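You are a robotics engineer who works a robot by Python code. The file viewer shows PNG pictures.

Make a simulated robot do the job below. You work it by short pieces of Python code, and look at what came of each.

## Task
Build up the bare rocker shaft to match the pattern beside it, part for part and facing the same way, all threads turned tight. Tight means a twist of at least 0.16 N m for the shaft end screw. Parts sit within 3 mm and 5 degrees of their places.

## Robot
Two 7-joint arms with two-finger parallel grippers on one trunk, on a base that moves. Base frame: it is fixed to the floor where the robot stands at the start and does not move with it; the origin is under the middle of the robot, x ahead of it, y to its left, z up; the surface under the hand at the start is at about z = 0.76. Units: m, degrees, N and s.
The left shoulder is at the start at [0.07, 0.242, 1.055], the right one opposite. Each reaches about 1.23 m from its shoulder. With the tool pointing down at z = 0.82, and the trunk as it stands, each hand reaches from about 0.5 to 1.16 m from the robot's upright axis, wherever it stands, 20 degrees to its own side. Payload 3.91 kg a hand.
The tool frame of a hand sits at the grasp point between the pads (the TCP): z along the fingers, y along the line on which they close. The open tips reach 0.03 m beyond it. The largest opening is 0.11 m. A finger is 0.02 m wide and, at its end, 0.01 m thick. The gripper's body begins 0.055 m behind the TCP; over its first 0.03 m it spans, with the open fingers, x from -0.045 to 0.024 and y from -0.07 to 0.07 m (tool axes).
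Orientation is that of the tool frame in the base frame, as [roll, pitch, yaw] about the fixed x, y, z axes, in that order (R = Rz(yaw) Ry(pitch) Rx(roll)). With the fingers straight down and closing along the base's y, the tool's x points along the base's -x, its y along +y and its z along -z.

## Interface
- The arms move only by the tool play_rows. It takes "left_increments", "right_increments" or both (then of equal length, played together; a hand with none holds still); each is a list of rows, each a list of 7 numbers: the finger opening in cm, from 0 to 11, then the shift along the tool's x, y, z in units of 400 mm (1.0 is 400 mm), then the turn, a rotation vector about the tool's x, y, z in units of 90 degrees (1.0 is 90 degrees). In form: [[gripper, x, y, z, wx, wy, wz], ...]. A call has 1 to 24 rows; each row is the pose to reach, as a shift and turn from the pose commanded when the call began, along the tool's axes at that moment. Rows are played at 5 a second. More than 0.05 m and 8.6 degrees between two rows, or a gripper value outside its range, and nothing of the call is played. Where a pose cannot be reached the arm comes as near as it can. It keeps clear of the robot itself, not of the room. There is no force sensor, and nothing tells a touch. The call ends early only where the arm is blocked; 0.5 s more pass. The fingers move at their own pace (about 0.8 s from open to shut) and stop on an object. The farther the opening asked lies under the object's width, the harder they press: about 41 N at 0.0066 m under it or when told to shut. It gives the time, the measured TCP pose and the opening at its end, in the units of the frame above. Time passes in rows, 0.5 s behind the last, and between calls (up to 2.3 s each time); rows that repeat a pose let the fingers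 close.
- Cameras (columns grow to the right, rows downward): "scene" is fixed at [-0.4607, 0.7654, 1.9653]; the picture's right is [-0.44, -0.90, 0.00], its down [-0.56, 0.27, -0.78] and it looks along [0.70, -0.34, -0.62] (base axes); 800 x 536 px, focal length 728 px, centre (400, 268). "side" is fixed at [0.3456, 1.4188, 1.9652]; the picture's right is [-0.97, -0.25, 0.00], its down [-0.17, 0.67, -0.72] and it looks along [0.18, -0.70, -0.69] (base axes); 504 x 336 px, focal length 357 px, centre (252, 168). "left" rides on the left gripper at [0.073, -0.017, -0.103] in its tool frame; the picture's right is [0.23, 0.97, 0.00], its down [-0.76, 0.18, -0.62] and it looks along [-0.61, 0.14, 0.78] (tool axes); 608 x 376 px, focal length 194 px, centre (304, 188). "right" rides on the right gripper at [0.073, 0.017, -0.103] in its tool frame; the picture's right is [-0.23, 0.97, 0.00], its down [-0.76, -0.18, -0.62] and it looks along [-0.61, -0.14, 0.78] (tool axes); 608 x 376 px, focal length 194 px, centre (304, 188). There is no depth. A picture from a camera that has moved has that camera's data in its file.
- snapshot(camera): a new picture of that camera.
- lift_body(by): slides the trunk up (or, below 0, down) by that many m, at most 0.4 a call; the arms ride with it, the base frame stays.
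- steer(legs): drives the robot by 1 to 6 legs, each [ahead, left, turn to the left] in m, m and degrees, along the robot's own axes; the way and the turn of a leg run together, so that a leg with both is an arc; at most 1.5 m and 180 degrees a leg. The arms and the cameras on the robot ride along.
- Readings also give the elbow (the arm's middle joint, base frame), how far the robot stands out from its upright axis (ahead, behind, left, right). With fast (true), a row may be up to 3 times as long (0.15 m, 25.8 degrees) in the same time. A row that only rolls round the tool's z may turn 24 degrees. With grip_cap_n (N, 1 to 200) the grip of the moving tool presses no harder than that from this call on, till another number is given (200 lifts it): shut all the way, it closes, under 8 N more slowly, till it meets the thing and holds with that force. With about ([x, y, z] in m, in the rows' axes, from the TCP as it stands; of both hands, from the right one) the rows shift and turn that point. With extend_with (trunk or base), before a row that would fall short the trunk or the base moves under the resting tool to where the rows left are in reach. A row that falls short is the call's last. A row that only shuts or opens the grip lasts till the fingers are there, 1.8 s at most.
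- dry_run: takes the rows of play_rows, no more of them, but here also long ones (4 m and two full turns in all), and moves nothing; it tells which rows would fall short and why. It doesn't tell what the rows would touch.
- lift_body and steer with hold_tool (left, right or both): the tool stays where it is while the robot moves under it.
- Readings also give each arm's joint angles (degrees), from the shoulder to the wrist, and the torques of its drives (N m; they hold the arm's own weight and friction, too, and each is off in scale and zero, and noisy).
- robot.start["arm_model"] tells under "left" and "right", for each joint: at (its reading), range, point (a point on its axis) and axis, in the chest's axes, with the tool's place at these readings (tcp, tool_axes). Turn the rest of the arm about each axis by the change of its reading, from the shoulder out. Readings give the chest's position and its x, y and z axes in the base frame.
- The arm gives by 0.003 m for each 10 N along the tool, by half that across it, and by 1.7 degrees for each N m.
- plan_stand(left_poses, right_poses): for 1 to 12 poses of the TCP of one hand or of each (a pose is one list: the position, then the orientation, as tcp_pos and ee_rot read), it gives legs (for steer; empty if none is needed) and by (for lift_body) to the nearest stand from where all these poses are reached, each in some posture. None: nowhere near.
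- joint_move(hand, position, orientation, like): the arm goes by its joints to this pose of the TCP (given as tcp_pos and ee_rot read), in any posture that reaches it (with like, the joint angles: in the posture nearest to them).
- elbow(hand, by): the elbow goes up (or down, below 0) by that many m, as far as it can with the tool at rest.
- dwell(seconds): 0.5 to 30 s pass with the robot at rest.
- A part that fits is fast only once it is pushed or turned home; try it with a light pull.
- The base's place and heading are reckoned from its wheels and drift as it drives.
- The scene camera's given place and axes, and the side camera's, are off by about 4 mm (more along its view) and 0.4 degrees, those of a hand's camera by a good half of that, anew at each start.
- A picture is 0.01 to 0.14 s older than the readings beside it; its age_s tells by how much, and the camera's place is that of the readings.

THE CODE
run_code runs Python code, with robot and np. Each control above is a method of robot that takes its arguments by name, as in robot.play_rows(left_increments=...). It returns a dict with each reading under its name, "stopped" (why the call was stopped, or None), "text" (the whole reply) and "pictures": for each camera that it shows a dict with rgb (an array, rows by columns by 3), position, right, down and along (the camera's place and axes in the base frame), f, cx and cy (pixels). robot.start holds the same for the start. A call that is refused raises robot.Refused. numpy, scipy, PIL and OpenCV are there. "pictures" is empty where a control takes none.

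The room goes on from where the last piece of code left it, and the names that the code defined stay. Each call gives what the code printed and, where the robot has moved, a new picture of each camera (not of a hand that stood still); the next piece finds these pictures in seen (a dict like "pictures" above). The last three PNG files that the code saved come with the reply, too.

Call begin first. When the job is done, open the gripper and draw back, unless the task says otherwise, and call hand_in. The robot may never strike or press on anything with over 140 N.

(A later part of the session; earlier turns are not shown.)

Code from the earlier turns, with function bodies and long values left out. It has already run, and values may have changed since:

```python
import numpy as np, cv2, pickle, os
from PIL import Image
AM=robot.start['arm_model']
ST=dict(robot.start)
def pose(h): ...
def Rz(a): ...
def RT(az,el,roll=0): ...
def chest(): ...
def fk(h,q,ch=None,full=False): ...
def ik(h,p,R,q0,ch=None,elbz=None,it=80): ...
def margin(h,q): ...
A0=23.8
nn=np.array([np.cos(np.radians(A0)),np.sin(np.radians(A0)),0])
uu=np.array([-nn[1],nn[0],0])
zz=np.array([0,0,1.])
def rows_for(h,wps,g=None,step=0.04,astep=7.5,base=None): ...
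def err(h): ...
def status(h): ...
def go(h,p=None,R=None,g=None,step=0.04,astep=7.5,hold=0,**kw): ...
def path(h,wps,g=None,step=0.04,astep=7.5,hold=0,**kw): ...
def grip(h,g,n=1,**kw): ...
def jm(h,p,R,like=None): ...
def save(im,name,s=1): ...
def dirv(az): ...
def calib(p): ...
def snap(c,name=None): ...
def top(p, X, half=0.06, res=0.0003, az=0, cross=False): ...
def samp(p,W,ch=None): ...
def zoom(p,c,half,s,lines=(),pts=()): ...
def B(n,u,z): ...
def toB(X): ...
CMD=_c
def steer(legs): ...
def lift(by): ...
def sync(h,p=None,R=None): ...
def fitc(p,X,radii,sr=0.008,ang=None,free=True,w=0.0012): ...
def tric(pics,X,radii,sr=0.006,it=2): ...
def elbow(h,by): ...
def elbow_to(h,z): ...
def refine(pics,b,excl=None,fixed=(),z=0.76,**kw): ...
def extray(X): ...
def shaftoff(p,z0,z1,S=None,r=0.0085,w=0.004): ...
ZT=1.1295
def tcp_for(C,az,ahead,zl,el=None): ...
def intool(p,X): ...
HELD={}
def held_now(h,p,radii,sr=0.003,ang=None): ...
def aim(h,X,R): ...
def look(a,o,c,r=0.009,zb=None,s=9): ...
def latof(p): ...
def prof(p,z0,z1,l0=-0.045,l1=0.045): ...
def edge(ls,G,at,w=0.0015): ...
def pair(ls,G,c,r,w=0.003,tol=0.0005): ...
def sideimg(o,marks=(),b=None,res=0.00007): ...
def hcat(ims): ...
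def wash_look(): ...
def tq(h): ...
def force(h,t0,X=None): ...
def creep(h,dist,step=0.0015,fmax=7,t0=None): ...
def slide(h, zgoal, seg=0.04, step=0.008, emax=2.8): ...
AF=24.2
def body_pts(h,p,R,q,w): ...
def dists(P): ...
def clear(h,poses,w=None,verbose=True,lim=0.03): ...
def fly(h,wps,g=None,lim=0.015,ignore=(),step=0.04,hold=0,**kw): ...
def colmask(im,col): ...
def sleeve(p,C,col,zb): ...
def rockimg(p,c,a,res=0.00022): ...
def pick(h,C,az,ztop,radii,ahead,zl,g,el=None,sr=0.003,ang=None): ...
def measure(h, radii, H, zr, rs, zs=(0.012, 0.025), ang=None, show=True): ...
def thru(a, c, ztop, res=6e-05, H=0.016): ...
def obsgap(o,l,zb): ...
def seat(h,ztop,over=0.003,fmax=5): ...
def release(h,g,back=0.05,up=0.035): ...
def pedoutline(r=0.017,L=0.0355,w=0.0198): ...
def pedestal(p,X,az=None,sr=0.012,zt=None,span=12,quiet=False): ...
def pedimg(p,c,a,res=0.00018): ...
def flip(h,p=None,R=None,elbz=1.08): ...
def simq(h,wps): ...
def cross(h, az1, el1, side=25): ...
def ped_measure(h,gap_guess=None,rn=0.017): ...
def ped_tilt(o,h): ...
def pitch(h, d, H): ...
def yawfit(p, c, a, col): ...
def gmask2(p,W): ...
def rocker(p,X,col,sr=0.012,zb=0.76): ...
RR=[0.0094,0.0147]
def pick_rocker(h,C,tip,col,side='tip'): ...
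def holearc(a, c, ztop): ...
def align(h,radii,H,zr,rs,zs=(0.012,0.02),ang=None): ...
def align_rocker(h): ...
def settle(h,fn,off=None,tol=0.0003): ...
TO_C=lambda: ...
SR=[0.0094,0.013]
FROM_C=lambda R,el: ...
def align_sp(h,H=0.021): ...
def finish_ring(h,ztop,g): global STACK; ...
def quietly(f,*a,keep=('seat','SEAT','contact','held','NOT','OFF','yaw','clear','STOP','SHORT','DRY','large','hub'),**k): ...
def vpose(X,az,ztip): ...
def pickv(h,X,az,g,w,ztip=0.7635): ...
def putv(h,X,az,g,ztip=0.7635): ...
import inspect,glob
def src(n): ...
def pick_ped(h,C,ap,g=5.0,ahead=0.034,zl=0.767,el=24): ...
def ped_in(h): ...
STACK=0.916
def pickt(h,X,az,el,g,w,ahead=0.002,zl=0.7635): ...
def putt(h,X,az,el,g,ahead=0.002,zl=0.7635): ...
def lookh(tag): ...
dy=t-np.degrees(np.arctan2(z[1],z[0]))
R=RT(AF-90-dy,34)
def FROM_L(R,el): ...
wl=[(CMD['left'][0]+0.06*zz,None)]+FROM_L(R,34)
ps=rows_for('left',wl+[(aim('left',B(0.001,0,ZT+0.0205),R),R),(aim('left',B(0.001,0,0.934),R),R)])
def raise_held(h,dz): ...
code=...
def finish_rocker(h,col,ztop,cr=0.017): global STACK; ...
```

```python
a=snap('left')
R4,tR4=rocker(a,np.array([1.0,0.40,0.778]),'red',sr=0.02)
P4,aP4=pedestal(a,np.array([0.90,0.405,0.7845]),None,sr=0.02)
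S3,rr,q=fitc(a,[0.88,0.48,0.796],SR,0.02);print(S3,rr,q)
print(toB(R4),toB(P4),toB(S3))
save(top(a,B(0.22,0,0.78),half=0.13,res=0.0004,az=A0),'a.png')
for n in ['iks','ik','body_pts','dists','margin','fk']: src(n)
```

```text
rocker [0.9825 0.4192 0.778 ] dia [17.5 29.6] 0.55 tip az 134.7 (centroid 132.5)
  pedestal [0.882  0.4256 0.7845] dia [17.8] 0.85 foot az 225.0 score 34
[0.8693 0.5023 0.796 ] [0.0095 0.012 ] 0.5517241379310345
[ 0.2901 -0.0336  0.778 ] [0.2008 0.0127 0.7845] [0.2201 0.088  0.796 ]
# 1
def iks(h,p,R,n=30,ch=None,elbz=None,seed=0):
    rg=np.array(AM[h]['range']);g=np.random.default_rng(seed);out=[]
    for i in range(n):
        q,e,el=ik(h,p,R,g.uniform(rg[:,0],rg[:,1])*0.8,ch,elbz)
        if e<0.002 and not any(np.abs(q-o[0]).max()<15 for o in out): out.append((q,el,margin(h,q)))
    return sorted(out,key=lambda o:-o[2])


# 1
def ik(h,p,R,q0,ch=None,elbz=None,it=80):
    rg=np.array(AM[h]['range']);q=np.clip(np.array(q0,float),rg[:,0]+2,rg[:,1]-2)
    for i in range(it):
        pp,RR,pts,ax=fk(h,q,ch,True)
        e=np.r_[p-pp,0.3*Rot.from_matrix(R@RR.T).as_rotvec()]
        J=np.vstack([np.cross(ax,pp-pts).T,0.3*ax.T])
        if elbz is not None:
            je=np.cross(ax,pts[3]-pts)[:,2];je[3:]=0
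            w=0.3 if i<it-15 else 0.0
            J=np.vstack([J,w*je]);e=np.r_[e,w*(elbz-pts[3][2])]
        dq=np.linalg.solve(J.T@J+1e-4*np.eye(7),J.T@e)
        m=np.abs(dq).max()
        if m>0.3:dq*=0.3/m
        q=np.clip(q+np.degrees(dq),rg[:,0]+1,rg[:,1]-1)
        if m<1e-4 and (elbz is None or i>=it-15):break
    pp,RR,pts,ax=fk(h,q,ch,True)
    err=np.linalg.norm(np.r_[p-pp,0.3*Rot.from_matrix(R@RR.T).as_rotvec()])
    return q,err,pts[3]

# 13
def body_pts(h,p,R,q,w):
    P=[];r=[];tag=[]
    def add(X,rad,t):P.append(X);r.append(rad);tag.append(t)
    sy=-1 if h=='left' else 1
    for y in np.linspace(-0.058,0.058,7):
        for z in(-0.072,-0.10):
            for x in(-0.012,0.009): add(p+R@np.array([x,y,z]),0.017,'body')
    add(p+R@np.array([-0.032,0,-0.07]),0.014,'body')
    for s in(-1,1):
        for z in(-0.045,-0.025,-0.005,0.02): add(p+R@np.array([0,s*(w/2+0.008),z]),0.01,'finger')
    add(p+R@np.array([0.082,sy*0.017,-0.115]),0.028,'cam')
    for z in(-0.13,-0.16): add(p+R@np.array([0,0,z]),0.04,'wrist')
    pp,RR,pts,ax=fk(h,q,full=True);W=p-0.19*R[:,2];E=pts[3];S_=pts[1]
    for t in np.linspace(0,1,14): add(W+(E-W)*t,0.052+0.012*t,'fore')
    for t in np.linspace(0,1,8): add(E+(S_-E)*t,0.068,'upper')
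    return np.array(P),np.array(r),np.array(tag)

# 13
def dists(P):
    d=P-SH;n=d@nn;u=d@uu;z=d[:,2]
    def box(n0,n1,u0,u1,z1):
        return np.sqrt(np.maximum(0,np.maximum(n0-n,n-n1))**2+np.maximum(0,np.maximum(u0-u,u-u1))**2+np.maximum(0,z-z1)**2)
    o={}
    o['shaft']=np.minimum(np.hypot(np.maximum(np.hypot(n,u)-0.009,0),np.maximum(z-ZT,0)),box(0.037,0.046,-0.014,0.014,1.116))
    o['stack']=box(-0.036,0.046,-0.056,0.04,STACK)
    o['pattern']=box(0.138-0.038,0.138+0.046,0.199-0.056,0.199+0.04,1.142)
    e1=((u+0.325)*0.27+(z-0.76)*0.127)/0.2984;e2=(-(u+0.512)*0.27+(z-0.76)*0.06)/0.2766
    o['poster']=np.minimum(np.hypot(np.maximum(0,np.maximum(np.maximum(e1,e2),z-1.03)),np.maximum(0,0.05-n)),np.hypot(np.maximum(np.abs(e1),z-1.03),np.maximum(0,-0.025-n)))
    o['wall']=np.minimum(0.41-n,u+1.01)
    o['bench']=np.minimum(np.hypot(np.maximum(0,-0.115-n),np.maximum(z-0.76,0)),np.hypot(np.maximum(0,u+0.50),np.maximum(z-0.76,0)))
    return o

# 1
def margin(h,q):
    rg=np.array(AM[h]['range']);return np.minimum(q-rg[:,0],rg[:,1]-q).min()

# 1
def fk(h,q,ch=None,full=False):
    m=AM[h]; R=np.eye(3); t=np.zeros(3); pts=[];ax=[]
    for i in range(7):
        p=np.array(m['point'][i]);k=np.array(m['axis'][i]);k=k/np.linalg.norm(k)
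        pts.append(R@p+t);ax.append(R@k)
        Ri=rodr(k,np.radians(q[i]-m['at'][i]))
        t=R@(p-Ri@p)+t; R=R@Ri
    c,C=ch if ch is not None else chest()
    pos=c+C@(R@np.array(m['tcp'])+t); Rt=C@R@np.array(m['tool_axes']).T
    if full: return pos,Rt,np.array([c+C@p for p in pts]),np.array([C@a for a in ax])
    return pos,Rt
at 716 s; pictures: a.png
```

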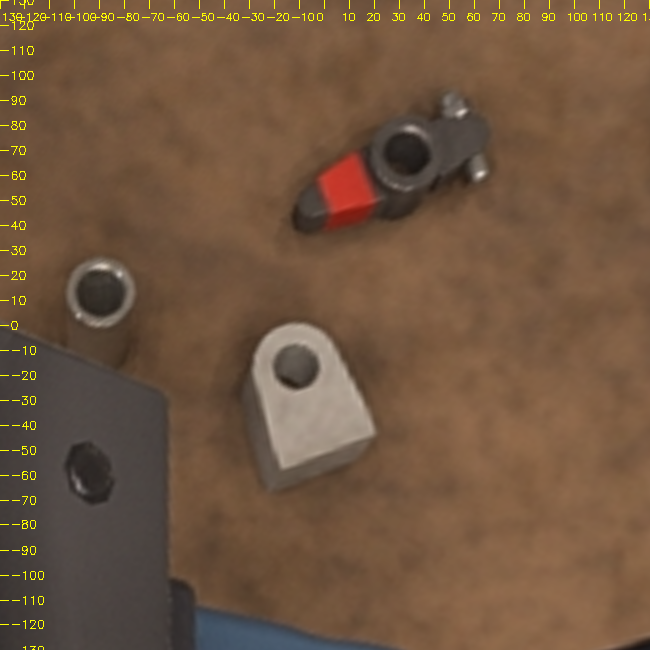

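```python
code='''
def body_pts(h,p,R,q,w,ch=None):
    P=[];r=[];tag=[]
    def add(X,rad,t):P.append(X);r.append(rad);tag.append(t)
    sy=-1 if h=='left' else 1
    for y in np.linspace(-0.058,0.058,7):
        for z in(-0.072,-0.10):
            for x in(-0.012,0.009): add(p+R@np.array([x,y,z]),0.017,'body')
    add(p+R@np.array([-0.032,0,-0.07]),0.014,'body')
    for s in(-1,1):
        for z in(-0.045,-0.025,-0.005,0.02): add(p+R@np.array([0,s*(w/2+0.008),z]),0.01,'finger')
    add(p+R@np.array([0.082,sy*0.017,-0.115]),0.028,'cam')
    for z in(-0.13,-0.16): add(p+R@np.array([0,0,z]),0.04,'wrist')
    pp,RR,pts,ax=fk(h,q,ch,full=True);W=p-0.19*R[:,2];E=pts[3];S_=pts[1]
    for t in np.linspace(0,1,14): add(W+(E-W)*t,0.052+0.012*t,'fore')
    for t in np.linspace(0,1,8): add(E+(S_-E)*t,0.068,'upper')
    return np.array(P),np.array(r),np.array(tag)
def chest_at(dn,du,dh,dz):
    c,C=chest();b=np.array([0,0,0.]) if 'BASE' not in globals() else BASE
    return b+Rz(dh)@(c-b)+dn*nn+du*uu+dz*zz,Rz(dh)@C
def reach(h,p,R,ch=None,w=0.05,dzs=(-0.05,0.05,0.15,0.25)):
    out=[];sh=fk(h,np.zeros(7),ch,True)[2][1]
    for dz in dzs:
        for j7 in(-90,90):
            q,e,el=ik(h,p,R,[70,50,-60,70,-100,90,j7],ch,elbz=sh[2]+dz,it=50)
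            if e>0.001: continue
            P,r,tag=body_pts(h,p,R,q,w,ch);D=dists(P);D['bench']=np.where(tag=='finger',1,D['bench'])
            k=min(D,key=lambda k:(D[k]-r).min());j=(D[k]-r).argmin()
            out.append((int(1000*(D[k][j]-r[j])),k,str(tag[j]),round(margin(h,q)),np.round(q).astype(int).tolist(),round(el[2],2)));break
    return out
'''
open('lib29.py','w').write(code);exec(code)
print(chest(),AM['right']['range'],{k:ST[k] for k in ST if 'base' in k})
R3=np.array([0.90,0.68,0.778]);B3=np.array([1.10,-0.18,0.778]);P2=np.array([1.24,-0.42,0.7845])
T={'S3':(S3,[-60,-30,30,60,90,120,150]),'P4':(P4+0.03*dirv(225),[45,225]),'R4':(R4,[134,-46]),'R3':(R3,[105,-75]),'B3':(B3,[-55,125]),'P2':(P2+0.03*dirv(-150),[30,-150])}
for st in [(0,0,0,0),(0.2,0,0,0.15)]:
    ch=chest_at(*st);print('stand',st)
    for k,(X,azs) in T.items():
        for h in('right','left'):
            best=[]
            for az in azs:
                p,R=vpose(X,az,0.7635)
                best+=[(o,az) for o in reach(h,p,R,ch) if o[3]>=5]
            if best: print(' ',k,h,max(best,key=lambda b:b[0][0]))
```

```text
(array([0.0086, 0.0053, 1.0849]), array([[ 0.9306, -0.3659,  0.0084],
       [ 0.3659,  0.9306,  0.0054],
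       [-0.0098, -0.0019,  1.    ]])) [[-66.0, 170.0], [-23.0, 147.0], [-147.0, 147.0], [2.0, 144.0], [-164.0, 164.0], [-115.0, 115.0], [-172.0, 172.0]] {}
stand (0, 0, 0, 0)
  S3 right ((-33, 'shaft', 'fore', 18, [85, -5, -94, 38, -91, 84, 125], np.float64(1.03)), -60)
  S3 left ((-54, 'pattern', 'fore', 31, [85, 24, -92, 62, -93, 84, -44], np.float64(1.04)), -60)
  P4 right ((23, 'shaft', 'fore', 31, [85, 10, -93, 61, -93, 84, 28], np.float64(1.03)), 45)
  P4 left ((10, 'shaft', 'fore', 5, [109, 9, -142, 69, -48, 57, 61], np.float64(1.24)), 45)
  R4 right ((35, 'stack', 'fore', 16, [85, -7, -95, 18, -88, 84, 93], np.float64(1.03)), -46)
  R4 left ((6, 'shaft', 'fore', 26, [85, 3, -93, 31, -90, 84, 140], np.float64(1.04)), 134)
  R3 left ((-28, 'pattern', 'fore', 29, [85, 19, -91, 31, -90, 84, 96], np.float64(1.04)), 105)
  B3 right ((88, 'bench', 'body', 31, [83, 47, -88, 57, -92, 84, 86], np.float64(1.03)), -55)
stand (0.2, 0, 0, 0.15)
  S3 right ((13, 'pattern', 'fore', 19, [86, 7, -113, 78, -89, 66, 153], np.float64(1.18)), -60)
  S3 left ((-56, 'pattern', 'fore', 36, [85, 35, -111, 93, -95, 66, -21], np.float64(1.19)), -60)
  P4 right ((58, 'shaft', 'fore', 34, [86, 18, -113, 91, -95, 67, 51], np.float64(1.18)), 45)
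  P4 left ((-56, 'pattern', 'fore', 35, [86, 29, -112, 97, -97, 67, 94], np.float64(1.19)), 45)
  R4 right ((45, 'wall', 'body', 34, [86, 15, -113, 74, -87, 66, 127], np.float64(1.18)), -46)
  R4 left ((-47, 'pattern', 'fore', 6, [98, 12, -135, 77, -68, 51, 166], np.float64(1.29)), 134)
  R3 left ((14, 'wall', 'body', 36, [85, 39, -111, 78, -89, 66, 123], np.float64(1.19)), 105)
  B3 right ((88, 'bench', 'body', 41, [81, 66, -106, 88, -93, 66, 100], np.float64(1.18)), -55)
  P2 right ((25, 'wall', 'body', 35, [83, 64, -112, 53, -75, 65, -22], np.float64(1.18)), 30)
at 716 s; pictures: none, as the robot has not moved
```

```python
print([ (k,ST[k]) for k in ST if 'stand' in k or 'heading' in k or 'trunk' in k or 'robot' in k]);print(list(ST.keys()))
T={'S3':(S3,[30,60,90,120]),'P4':(P4+0.03*dirv(225),[45]),'R4':(R4,[134,-46]),'B3':(B3,[-55]),'P2':(P2+0.03*dirv(-150),[30])}
for st in [(0.2,-0.1,0,0),(0.2,-0.1,0,0.15),(0.2,-0.1,0,0.3),(0.28,-0.1,0,0.15),(0.28,0,0,0.3),(0.2,0,0,0.3)]:
    ch=chest_at(*st);print('stand',st)
    for k,(X,azs) in T.items():
        best=[]
        for az in azs:
            p,R=vpose(X,az,0.7635)
            best+=[(o,az) for o in reach('right',p,R,ch,dzs=(-0.08,0.03)) if o[3]>=5]
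        if best: b=max(best,key=lambda b:b[0][0]);print(' ',k,b[1],b[0][:4],b[0][5],[o[0][0] for o in best if o[1]==b[1]])
    for az,el in((105,90),(-75,90),(-75,60)):
        p,R=tcp_for(R3,az,-0.004,0.7625,el);print('  R3',az,el,[o[:4] for o in reach('left',p,R,ch,dzs=(-0.08,))])
```

```text
[('trunk travel left (down, up)', [-0.53, 0.41]), ('robot x, y, heading', [0.0018, -0.0014, 21.6]), ('stands out', [0.837, 0.27, 0.729, 0.523])]
['stopped', 'text', 'time', 'left_tcp_pos', 'left_ee_rot', 'left_grip_width', 'left_joint angles', 'left_joint torques', 'left_elbow', 'right_tcp_pos', 'right_ee_rot', 'right_grip_width', 'right_joint angles', 'right_joint torques', 'right_elbow', 'trunk travel left (down, up)', 'robot x, y, heading', 'stands out', 'chest position', 'chest axes', 'pictures', 'arm_model', "right joints allow a turn about the tool's z of", 'taken', "left joints allow a turn about the tool's z of", 'left hand out of reach, approached as far as the arm can', 'right hand out of reach, approached as far as the arm can']
stand (0.2, -0.1, 0, 0)
  S3 120 (13, 'pattern', 'fore', 23) 1.11 [-4, 13]
  P4 45 (11, 'poster', 'fore', 34) 1.11 [-58, 11]
  R4 134 (12, 'poster', 'fore', 31) 1.11 [-58, 12]
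  B3 -55 (88, 'bench', 'body', 33) 1.11 [86, 88]
  P2 30 (25, 'wall', 'body', 27) 1.0 [25, 25]
  R3 105 90 [(13, 'wall', 'body', 27)]
  R3 -75 90 [(8, 'pattern', 'fore', 27)]
  R3 -75 60 [(4, 'wall', 'body', 37)]
stand (0.2, -0.1, 0, 0.15)
  S3 120 (13, 'pattern', 'fore', 21) 1.15 [13, 13]
  P4 45 (58, 'shaft', 'fore', 20) 1.26 [48, 58]
  R4 -46 (45, 'wall', 'body', 30) 1.15 [45, 45]
  B3 -55 (88, 'bench', 'body', 44) 1.15 [88, 88]
  P2 30 (25, 'wall', 'body', 45) 1.15 [25]
  R3 105 90 [(13, 'wall', 'body', 45)]
  R3 -75 90 [(7, 'pattern', 'fore', 45)]
  R3 -75 60 [(4, 'wall', 'body', 42)]
stand (0.2, -0.1, 0, 0.3)
  S3 120 (13, 'pattern', 'fore', 7) 1.3 [13]
  P4 45 (56, 'shaft', 'fore', 16) 1.3 [56]
  R4 -46 (45, 'wall', 'body', 6) 1.3 [45]
  B3 -55 (88, 'bench', 'body', 25) 1.3 [88]
  P2 30 (25, 'wall', 'body', 17) 1.3 [25]
  R3 105 90 [(0, 'pattern', 'fore', 17)]
  R3 -75 90 [(-7, 'pattern', 'fore', 18)]
  R3 -75 60 [(4, 'wall', 'body', 3)]
stand (0.28, -0.1, 0, 0.15)
  S3 120 (13, 'pattern', 'fore', 24) 1.15 [13, 13]
  P4 45 (66, 'pattern', 'body', 22) 1.26 [36, 66]
  R4 -46 (45, 'wall', 'body', 19) 1.26 [36, 45]
  B3 -55 (88, 'bench', 'body', 12) 1.26 [71, 88]
  P2 30 (25, 'wall', 'body', 45) 1.15 [25]
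  R3 105 90 [(13, 'wall', 'body', 45)]
  R3 -75 90 [(14, 'wall', 'body', 45)]
  R3 -75 60 [(4, 'wall', 'body', 46)]
stand (0.28, 0, 0, 0.3)
  S3 120 (13, 'pattern', 'fore', 17) 1.3 [13]
  P4 45 (66, 'pattern', 'body', 18) 1.3 [66]
  R4 -46 (45, 'wall', 'body', 18) 1.3 [45]
  B3 -55 (88, 'bench', 'body', 30) 1.3 [88]
  P2 30 (25, 'wall', 'body', 17) 1.3 [25]
  R3 105 90 [(13, 'wall', 'body', 22)]
  R3 -75 90 [(14, 'wall', 'body', 22)]
  R3 -75 60 [(4, 'wall', 'body', 17)]
stand (0.2, 0, 0, 0.3)
  S3 120 (13, 'pattern', 'fore', 14) 1.3 [13]
  P4 45 (55, 'shaft', 'fore', 18) 1.3 [55]
  R4 -46 (45, 'wall', 'body', 13) 1.3 [45]
  B3 -55 (88, 'bench', 'body', 26) 1.3 [88]
  R3 105 90 [(13, 'wall', 'body', 17)]
  R3 -75 90 [(9, 'pattern', 'fore', 18)]
  R3 -75 60 [(4, 'wall', 'body', 8)]
at 716 s; pictures: none, as the robot has not moved
```

```python
fly('left',[(B(-0.03,0.10,1.0),RT(AF-90,36)),(B(-0.06,0.28,1.08),RT(A0-70,40)),(B(-0.05,0.52,1.10),RT(A0-20,55))],g=4.6)
fly('right',[(B(-0.14,-0.12,1.12),RT(A0,10)),(B(-0.12,-0.35,1.2),RT(10,30)),(B(-0.05,-0.55,1.25),RT(5,45))],g=5)
flip('right',B(-0.05,-0.55,1.25),RT(5,45))
fly('right',[(B(-0.12,-0.42,1.12),RT(20,75))])
lift(0.15);status('left');status('right');print(ST['stands out'],ST['robot x, y, heading'])
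```

```text
clear {'shaft': (41, 'finger', 0), 'stack': (42, 'finger', 0), 'pattern': (39, 'body', 0), 'other': (52, 'body', 0)} of 14 margin 30
left pos [0.447  0.788  1.0992] err mm [-0.9 -0.5 -0.8] deg [-0.2  0.1  0.1] w 0.0463 q [ 82.  84. -62. 110. -89.  75.   9.] elb [-0.14  0.78  1.09]
  clear {} of 17 margin 3
right pos [ 0.8799 -0.1913  1.2497] err mm [ 0.2 -0.8 -0.3] deg [ 0.  -0.1  0.1] w 0.0498 q [  98.   70.  -64.  110.   67.  -93. -130.] elb [ 0.53 -0.59  1.13]
  like [  83.   65.  -46.  109. -119.  100.   47.] 0.0
right pos [ 0.8804 -0.1903  1.2507] err mm [0.7 0.2 0.7] deg [0.1 0.3 0. ] w 0.0498 q [  91.   68.  -55.  110.   65.  -96. -132.] elb [ 0.54 -0.57  1.11]
  clear {} of 5 margin 8
right pos [ 0.7626 -0.0988  1.1205] err mm [-0.6  1.   0.5] deg [-0.2 -0.1 -0.1] w 0.0498 q [  84.   64.  -56.  118.   88. -107. -128.] elb [ 0.57 -0.54  1.08]
lift None [0.0071, 0.0037, 1.2333]
left pos [0.4487 0.7879 1.2494] err mm [ 0.8 -0.6 -0.6] deg [-0.2 -0.  -0. ] w 0.0463 q [ 83.  84. -63. 110. -89.  75.   9.] elb [-0.14  0.78  1.24]
right pos [ 0.7644 -0.099   1.27  ] err mm [1.2 0.8 0. ] deg [-0.2 -0.1 -0.1] w 0.0498 q [  86.   65.  -58.  118.   89. -107. -128.] elb [ 0.57 -0.55  1.23]
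left pos [0.4487 0.7879 1.2494] err mm [ 0.8 -0.6 -0.6] deg [-0.2 -0.  -0. ] w 0.0463 q [ 83.  84. -63. 110. -89.  75.   9.] elb [-0.14  0.78  1.24]
right pos [ 0.7644 -0.099   1.27  ] err mm [1.2 0.8 0. ] deg [-0.2 -0.1 -0.1] w 0.0498 q [  86.   65.  -58.  118.   89. -107. -128.] elb [ 0.57 -0.55  1.23]
[0.742, 0.27, 0.86, 0.81] [0.0018, -0.0014, 21.6]
at 736 s; pictures: scene, right, left, side
```

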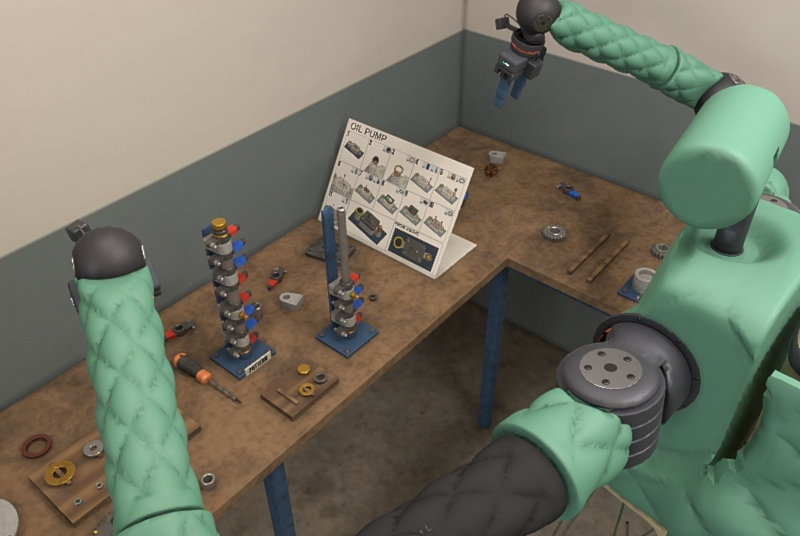

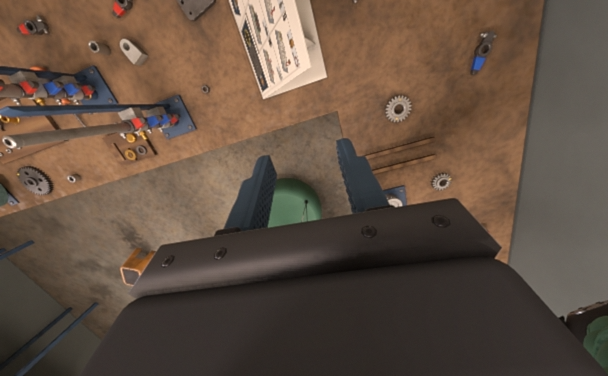

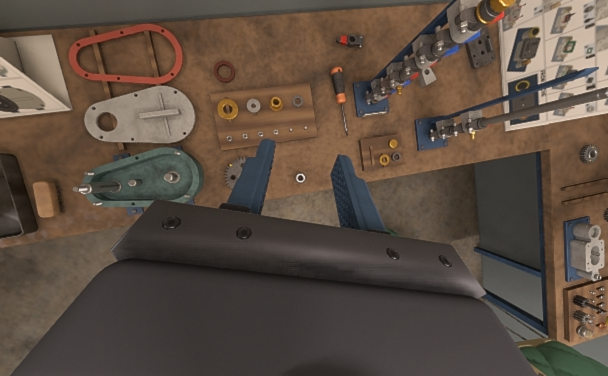

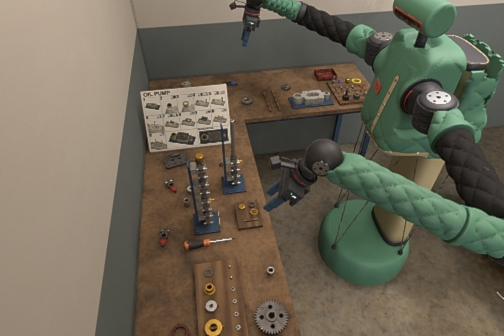

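```python
sync('left');sync('right')
pf=(B(-0.03,-0.45,1.30),RT(38,35))
fly('right',[pf]);flip('right',*pf)
assert ST['right_joint angles'][5]>0
fly('right',[(B(-0.12,-0.36,1.27),RT(35,75))])
print(ST['stands out'],toB(np.array(ST['right_elbow'])),toB(np.array(ST['left_elbow'])))
```

```text
left pos [0.4489 0.7873 1.251 ] err mm [ 0.2 -0.6  1.6] deg [0. 0. 0.] w 0.0463 q [ 83.  84. -62. 110. -89.  75.   9.] elb [-0.14  0.78  1.24]
right pos [ 0.7643 -0.0975  1.2698] err mm [ 0.4  0.7 -0.3] deg [-0.1  0.1 -0. ] w 0.0498 q [ 107.   67.  -84.  118.   94.  -97. -128.] elb [ 0.55 -0.57  1.31]
  clear {} of 6 margin 23
right pos [ 0.8586 -0.0917  1.3001] err mm [ 1.  -0.8  0.1] deg [-0.  -0.  -0.3] w 0.0498 q [  99.   75.  -79.  118.   73.  -58. -147.] elb [ 0.5  -0.62  1.27]
  like [  53.   57.  -20.  117. -117.   81.   23.] 0.0
right pos [ 0.8578 -0.0902  1.3001] err mm [0.2 0.7 0.1] deg [-0.   0.2  0.2] w 0.0498 q [-21. 116.  28. 118. -98.  34.  39.] elb [ 0.44 -0.6   1.46]
  clear {} of 6 margin 15
right pos [ 0.7385 -0.0452  1.2697] err mm [-0.5 -0.3 -0.3] deg [-0.1  0.1 -0.2] w 0.0498 q [-22. 131.  31. 119. -64.  62.  33.] elb [ 0.45 -0.51  1.56]
[0.739, 0.27, 0.861, 0.737] [-0.5687 -0.6706  1.5623] [-0.5903  0.7488  1.2434]
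at 753 s; pictures: scene, right, side
```

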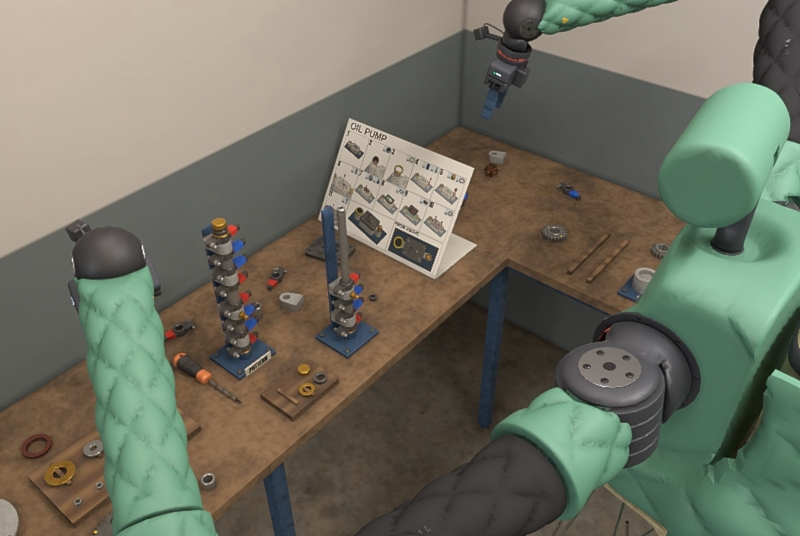

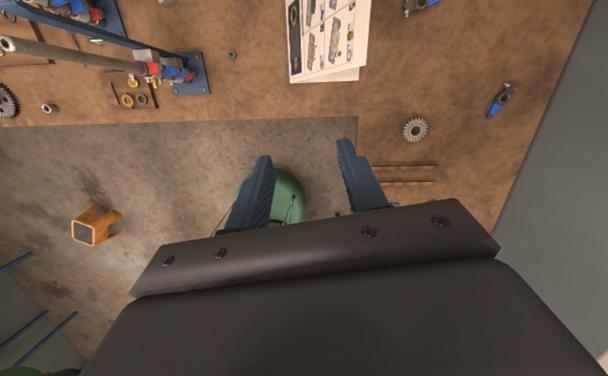

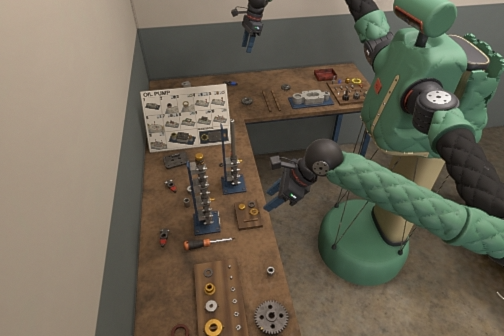

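```python
q,e,el=ik('right',*pf,[95,75,-75,118,-105,58,33],elbz=1.26);print(np.round(q),e,el)
jm('right',*pf,like=q.tolist());status('right')
```

```text
[  95.   74.  -75.  117. -107.   58.   33.] 2.763463856447564e-16 [ 0.5128 -0.6099  1.26  ]
right pos [ 0.8565 -0.0926  1.2991] err mm [-1.1 -1.7 -0.9] deg [-0.1  0.1 -0.2] w 0.0498 q [  83.   74.  -64.  119. -110.   60.   32.] elb [ 0.51 -0.61  1.25]
right pos [ 0.8565 -0.0926  1.2991] err mm [-1.1 -1.7 -0.9] deg [-0.1  0.1 -0.2] w 0.0498 q [  83.   74.  -64.  119. -110.   60.   32.] elb [ 0.51 -0.61  1.25]
at 762 s; pictures: scene, right, side
```

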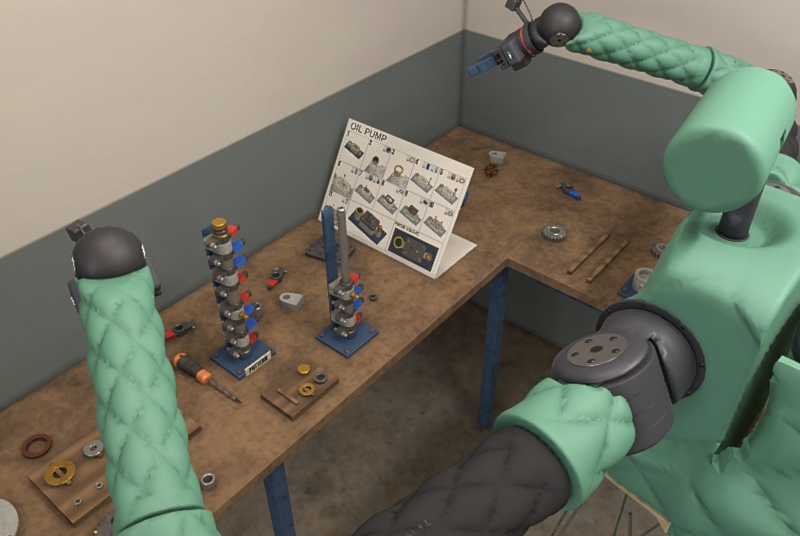

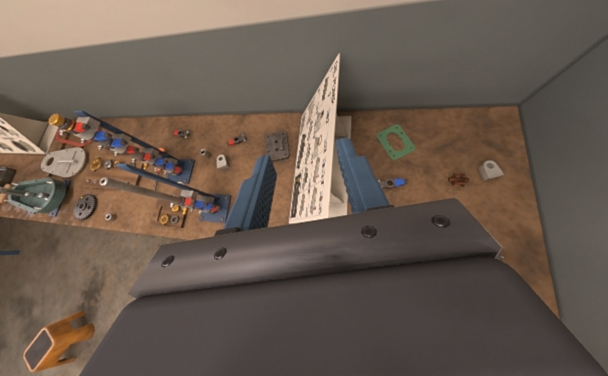

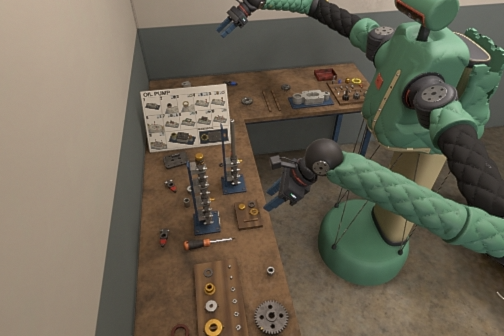

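```python
fly('right',[(B(-0.10,-0.36,1.25),RT(35,75))])
print(toB(np.array(ST['right_elbow'])))
steer([[0.252,-0.05,0]])
print(ST['robot x, y, heading'],chest()[0]);CMD['left']=pose('left');CMD['right']=pose('right')
status('left');status('right');print(toB(np.array(ST['right_elbow'])))
```

```text
clear {} of 6 margin 17
right pos [ 0.7573 -0.0352  1.2496] err mm [ 0.   1.6 -0.4] deg [-0.4 -0.1 -0.1] w 0.0498 q [ 89.  62. -68. 118. -91.  98.  42.] elb [ 0.59 -0.53  1.27]
[-0.4499 -0.7412  1.2703]
steer None [ 0.2568  0.0457 21.6   ]
left pos [0.6984 0.8362 1.25  ] err mm [-5.3  1.2  0.6] deg [ 0.  -0.   0.2] w 0.0463 q [ 61.  84. -42. 111. -91.  74.   9.] elb [0.11 0.83 1.24]
right pos [1.0094 0.014  1.25  ] err mm [-2.9  3.7  0. ] deg [-0.1  0.   0.1] w 0.0498 q [ 89.  62. -68. 118. -90.  98.  42.] elb [ 0.84 -0.48  1.27]
[0.2568, 0.0457, 21.6] [0.2596 0.052  1.2573]
left pos [0.6984 0.8362 1.25  ] err mm [0. 0. 0.] deg [0. 0. 0.] w 0.0463 q [ 61.  84. -42. 111. -91.  74.   9.] elb [0.11 0.83 1.24]
right pos [1.0094 0.014  1.25  ] err mm [0. 0. 0.] deg [0. 0. 0.] w 0.0498 q [ 89.  62. -68. 118. -90.  98.  42.] elb [ 0.84 -0.48  1.27]
[-0.1989 -0.7959  1.2685]
at 767 s; pictures: scene, right, left, side
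```

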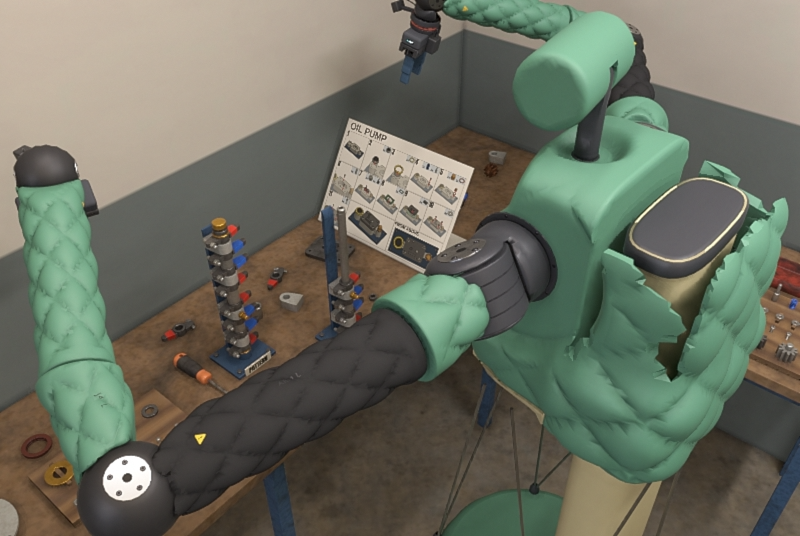

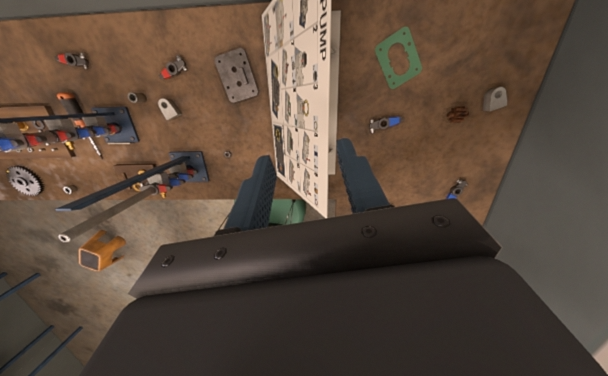

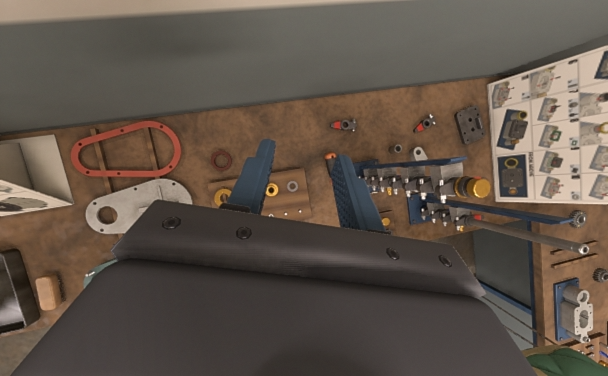

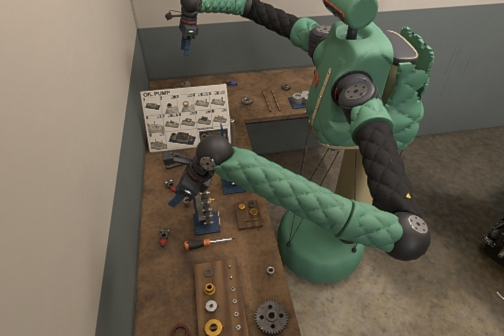

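```python
fly('right',[(B(0.12,-0.62,1.2),RT(10,80)),(np.array([1.10,-0.33,0.98]),RT(0,80))])
a=snap('right')
save(top(a,np.array([1.10,-0.33,0.77]),half=0.24,res=0.0005,az=0),'a.png')
```

```text
clear {} of 13 margin 17
right pos [ 1.1018 -0.332   0.9776] err mm [ 1.8 -2.  -2.4] deg [-0.1  0.3 -0.1] w 0.0498 q [  65.   87.  -74.  106. -100.   75.   42.] elb [ 0.66 -0.63  1.24]
at 770 s; pictures: scene, right, side, a.png
```

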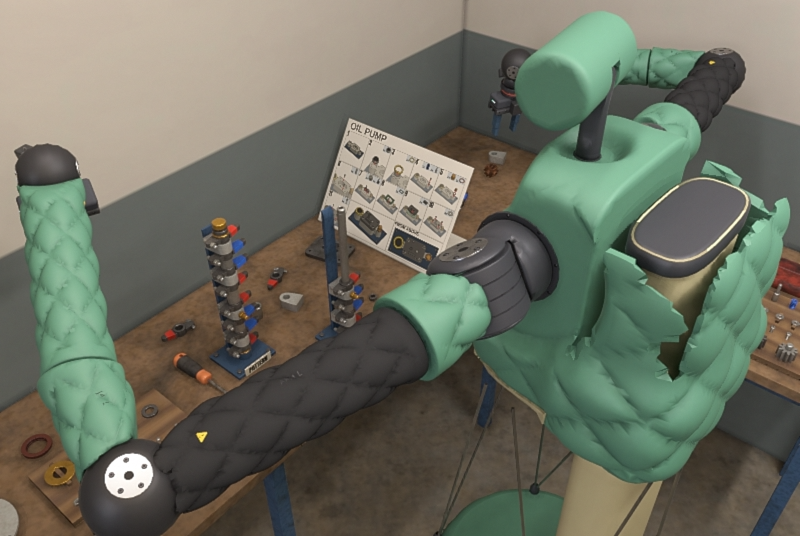

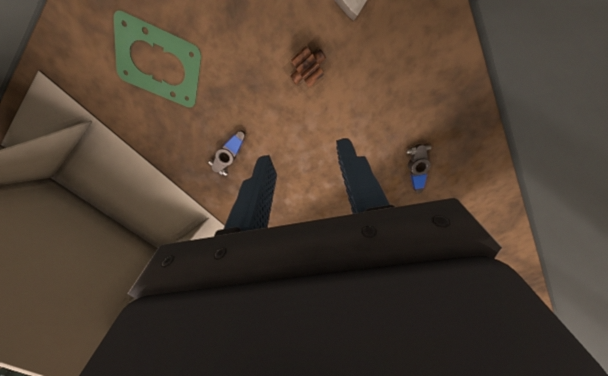

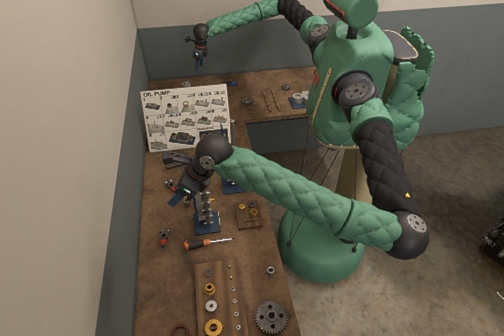

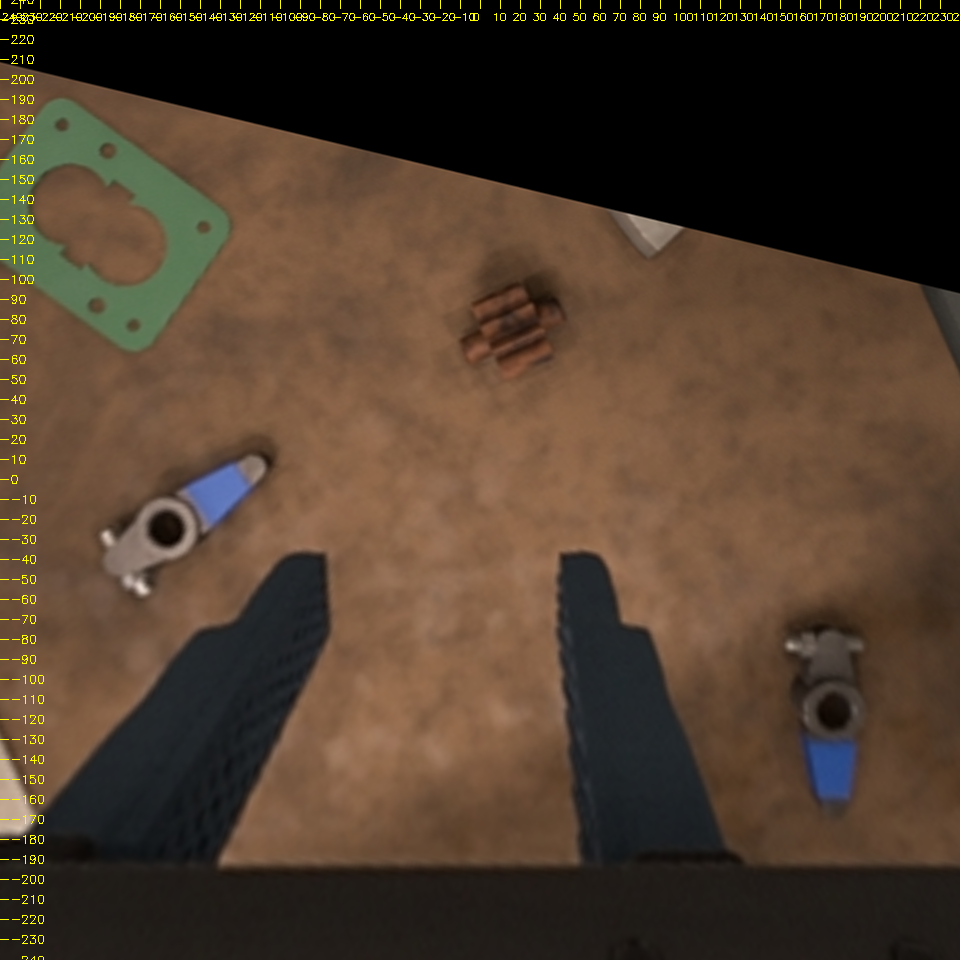

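```python
code='''
def pickv(h,X,az,g,w,ztip=0.7625):
    p,R=vpose(X,az,ztip)
    fly(h,[(p+0.035*zz,R)],g=g,step=0.02,lim=0.005,quiet=True);go(h,p,R,step=0.008,hold=1,quiet=True)
    a=snap(h)
    grip(h,(w-0.004)*100,4,grip_cap_n=6,quiet=True);w0=ST[h+'_grip_width']
    if abs(w0-w)>0.0025: raise RuntimeError('grip %.4f'%w0)
    grip(h,(w-0.014)*100,4,grip_cap_n=200,quiet=True);w1=ST[h+'_grip_width']
    go(h,p+0.005*zz,step=0.0025,hold=2,quiet=True);m=snap(h)
    if abs(ST[h+'_grip_width']-w1)>0.001: raise RuntimeError('lost low')
    go(h,p+0.04*zz,step=0.008,hold=1,quiet=True);b=snap(h);print('  widths',w0,w1,ST[h+'_grip_width'])
    save(hcat([zoom(x,(304,165),55,3) for x in(a,m,b)]),'a.png')
    if abs(ST[h+'_grip_width']-w1)>0.001: raise RuntimeError('lost')
def putv(h,X,az,g,ztip=0.7625):
    p,R=vpose(X,az,ztip)
    go(h,p+0.012*zz,R,step=0.015,quiet=True);go(h,p+0.003*zz,step=0.004,hold=1,quiet=True)
    quietly(creep,h,0.004,step=0.001,fmax=3.5,keep=())
    print('  down at',round((CMD[h][0][2]-p[2])*1000,1))
    grip(h,g,3,quiet=True);go(h,CMD[h][0]+0.05*zz,step=0.015,quiet=True)
def vwps(Xs,azs,ztips):
    return [vpose(X,az,z) for X,az,z in zip(Xs,azs,ztips)]
def rockeryaw(p,C,t0,span=25):
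    # heading from the outline, for when the colour mask fails
    best=[]
    for t in t0+np.arange(-span,span,0.5):
        d=dirv(t);l=dirv(t+90);s=np.linspace(0.017,0.036,12);hw=0.0125-(s-0.015)*0.2
        v=0
        for k in(-1,1):
            W=np.array([C[0],C[1],0.7745])+s[:,None]*d+k*hw[:,None]*l
            v+=np.abs(samp(p,W-0.001*k*l)-samp(p,W+0.001*k*l)).sum(1).mean()
        best.append((v,t))
    return max(best)[1]
def rock2(p,X,col,t0,sr=0.008):
    try: return rocker(p,X,col,sr=sr)
    except Exception as e:
        c,rr,q=fitc(p,[X[0],X[1],0.778],RR,sr);t=rockeryaw(p,c,t0);print('  rocker (outline)',c,np.round(rr*2000,1),t);return c,t
'''
open('lib30.py','w').write(code);exec(code)
B3=np.array([1.076,-0.173,0.778]);tB3=-55
fly('right',[vpose(B3,-25,0.90),vpose(B3,tB3,0.815)],g=4.4,hold=1)
a=snap('right');B3,tB3=rock2(a,B3,'blue',tB3)
pickv('right',B3,tB3,4.4,0.0294)
B3=np.array([1.12,-0.25,0.778]);tB3=180
fly('right',[vpose(B3,-55,0.80),vpose(B3,20,0.80),vpose(B3,100,0.80),vpose(B3,180,0.79)],step=0.02)
putv('right',B3,180,4.4)
a=snap('right');print(rock2(a,B3,'blue',180));save(hcat([np.array(Image.open('a.png')),rockimg(a,B3,180)]),'a.png')
```

```text
clear {'poster': (55, 'fore', 4), 'bench': (54, 'finger', 8)} of 9 margin 31
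right pos [ 1.0771 -0.1739  0.8447] err mm [ 1.1 -0.9 -0.3] deg [-0.  -0.1 -0.2] w 0.0437 q [  62.   72.  -81.  104. -103.   75.  110.] elb [ 0.77 -0.55  1.17]
  rocker [ 1.0763 -0.177   0.778 ] dia [18.6 29.5] 0.74 tip az -56.8 (centroid -56.0)
  clear {'bench': (37, 'finger', 0)} of 1 margin 41
  widths 0.0297 0.0293 0.0293
  clear {'bench': (30, 'finger', 36)} of 37 margin 37
right pos [ 1.12   -0.2513  0.8185] err mm [ 0.  -1.3 -1.5] deg [0.1 0.3 0.2] w 0.0293 q [  68.   73.  -89.   96.  -99.   70. -135.] elb [ 0.76 -0.56  1.18]
 z 0.7945 F n,u,z [-0.6 -0.6  1.1] err [ 1.1 -2.2 -1.3]
 z 0.7935 F n,u,z [-0.8 -0.1  1.4] err [ 0.3 -2.2 -1.5]
 z 0.7925 F n,u,z [-0.4 -0.3  1.3] err [ 0.3 -2.2 -0.5]
 z 0.7915 F n,u,z [-1.1 -0.7  6. ] err [ 0.5 -1.8  0.5]
contact
  down at -1.0
  rocker [ 1.1213 -0.2503  0.778 ] dia [18.8 29.8] 0.73 tip az -179.8 (centroid -179.8)
(array([ 1.1213, -0.2503,  0.778 ]), np.float64(-179.78017540190862))
at 795 s; pictures: scene, right, side, a.png
```

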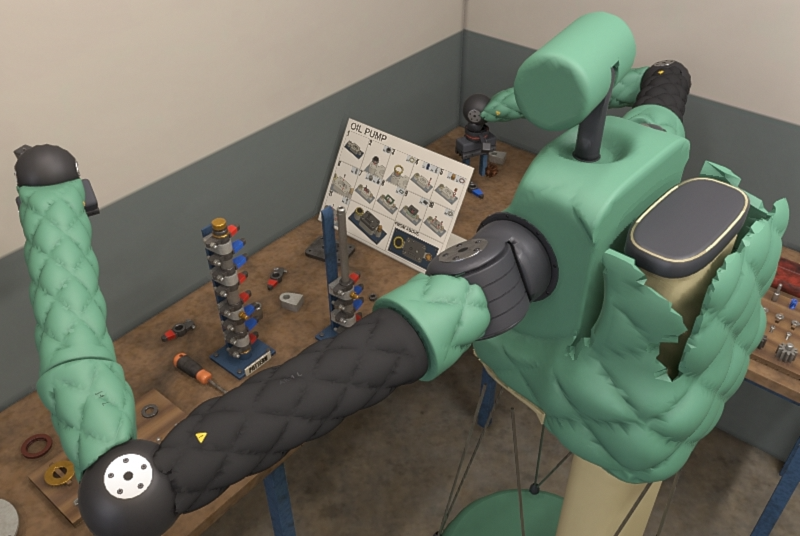

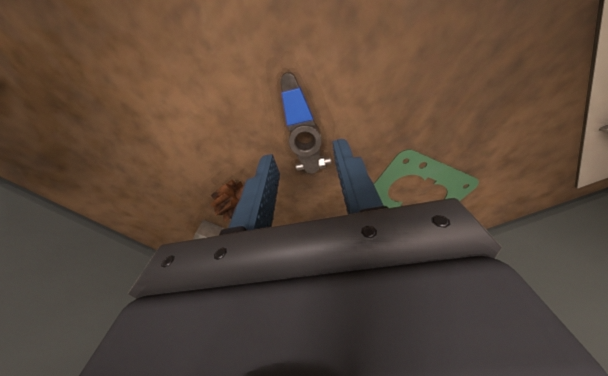

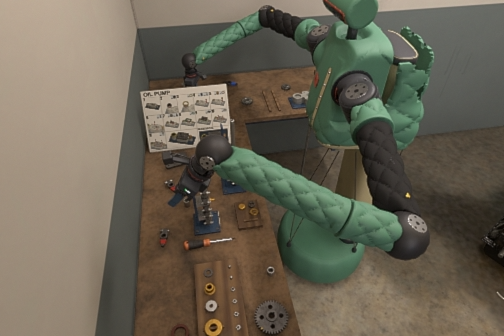

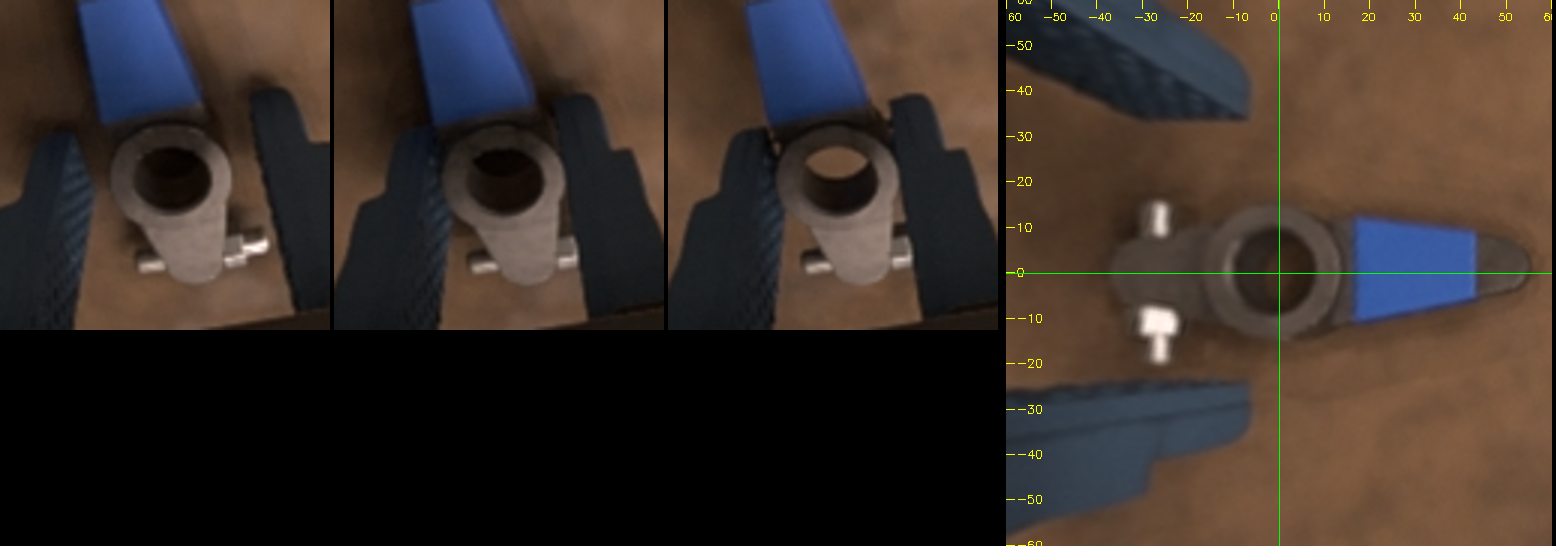

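```python
B3=np.array([1.1213,-0.2503,0.778])
P2=np.array([1.255,-0.42,0.7845]);aP2=-150
fly('right',[vpose(B3,150,0.88),vpose(np.array([1.17,-0.33,0]),90,0.88),vpose(np.array([1.215,-0.415,0]),30,0.86)],g=5.2,hold=1)
a=snap('right');P2,aP2=pedestal(a,P2,None,sr=0.025);print(toB(P2))
save(hcat([top(a,P2,half=0.12,res=0.0004,az=0),pedimg(a,P2,aP2)]),'a.png')
```

```text
clear {'wall': (43, 'body', 19)} of 20 margin 36
right pos [ 1.2138 -0.4162  0.8897] err mm [-1.2 -1.2 -0.3] deg [0.2 0.4 0.1] w 0.0524 q [ 69.  76. -82.  77. -92.  76.  -7.] elb [ 0.75 -0.57  1.2 ]
  pedestal [ 1.2488 -0.4055  0.7845] dia [17.3] 0.88 foot az 224.0 score 41
[ 0.201  -0.8957  0.7845]
at 800 s; pictures: scene, right, side, a.png
```

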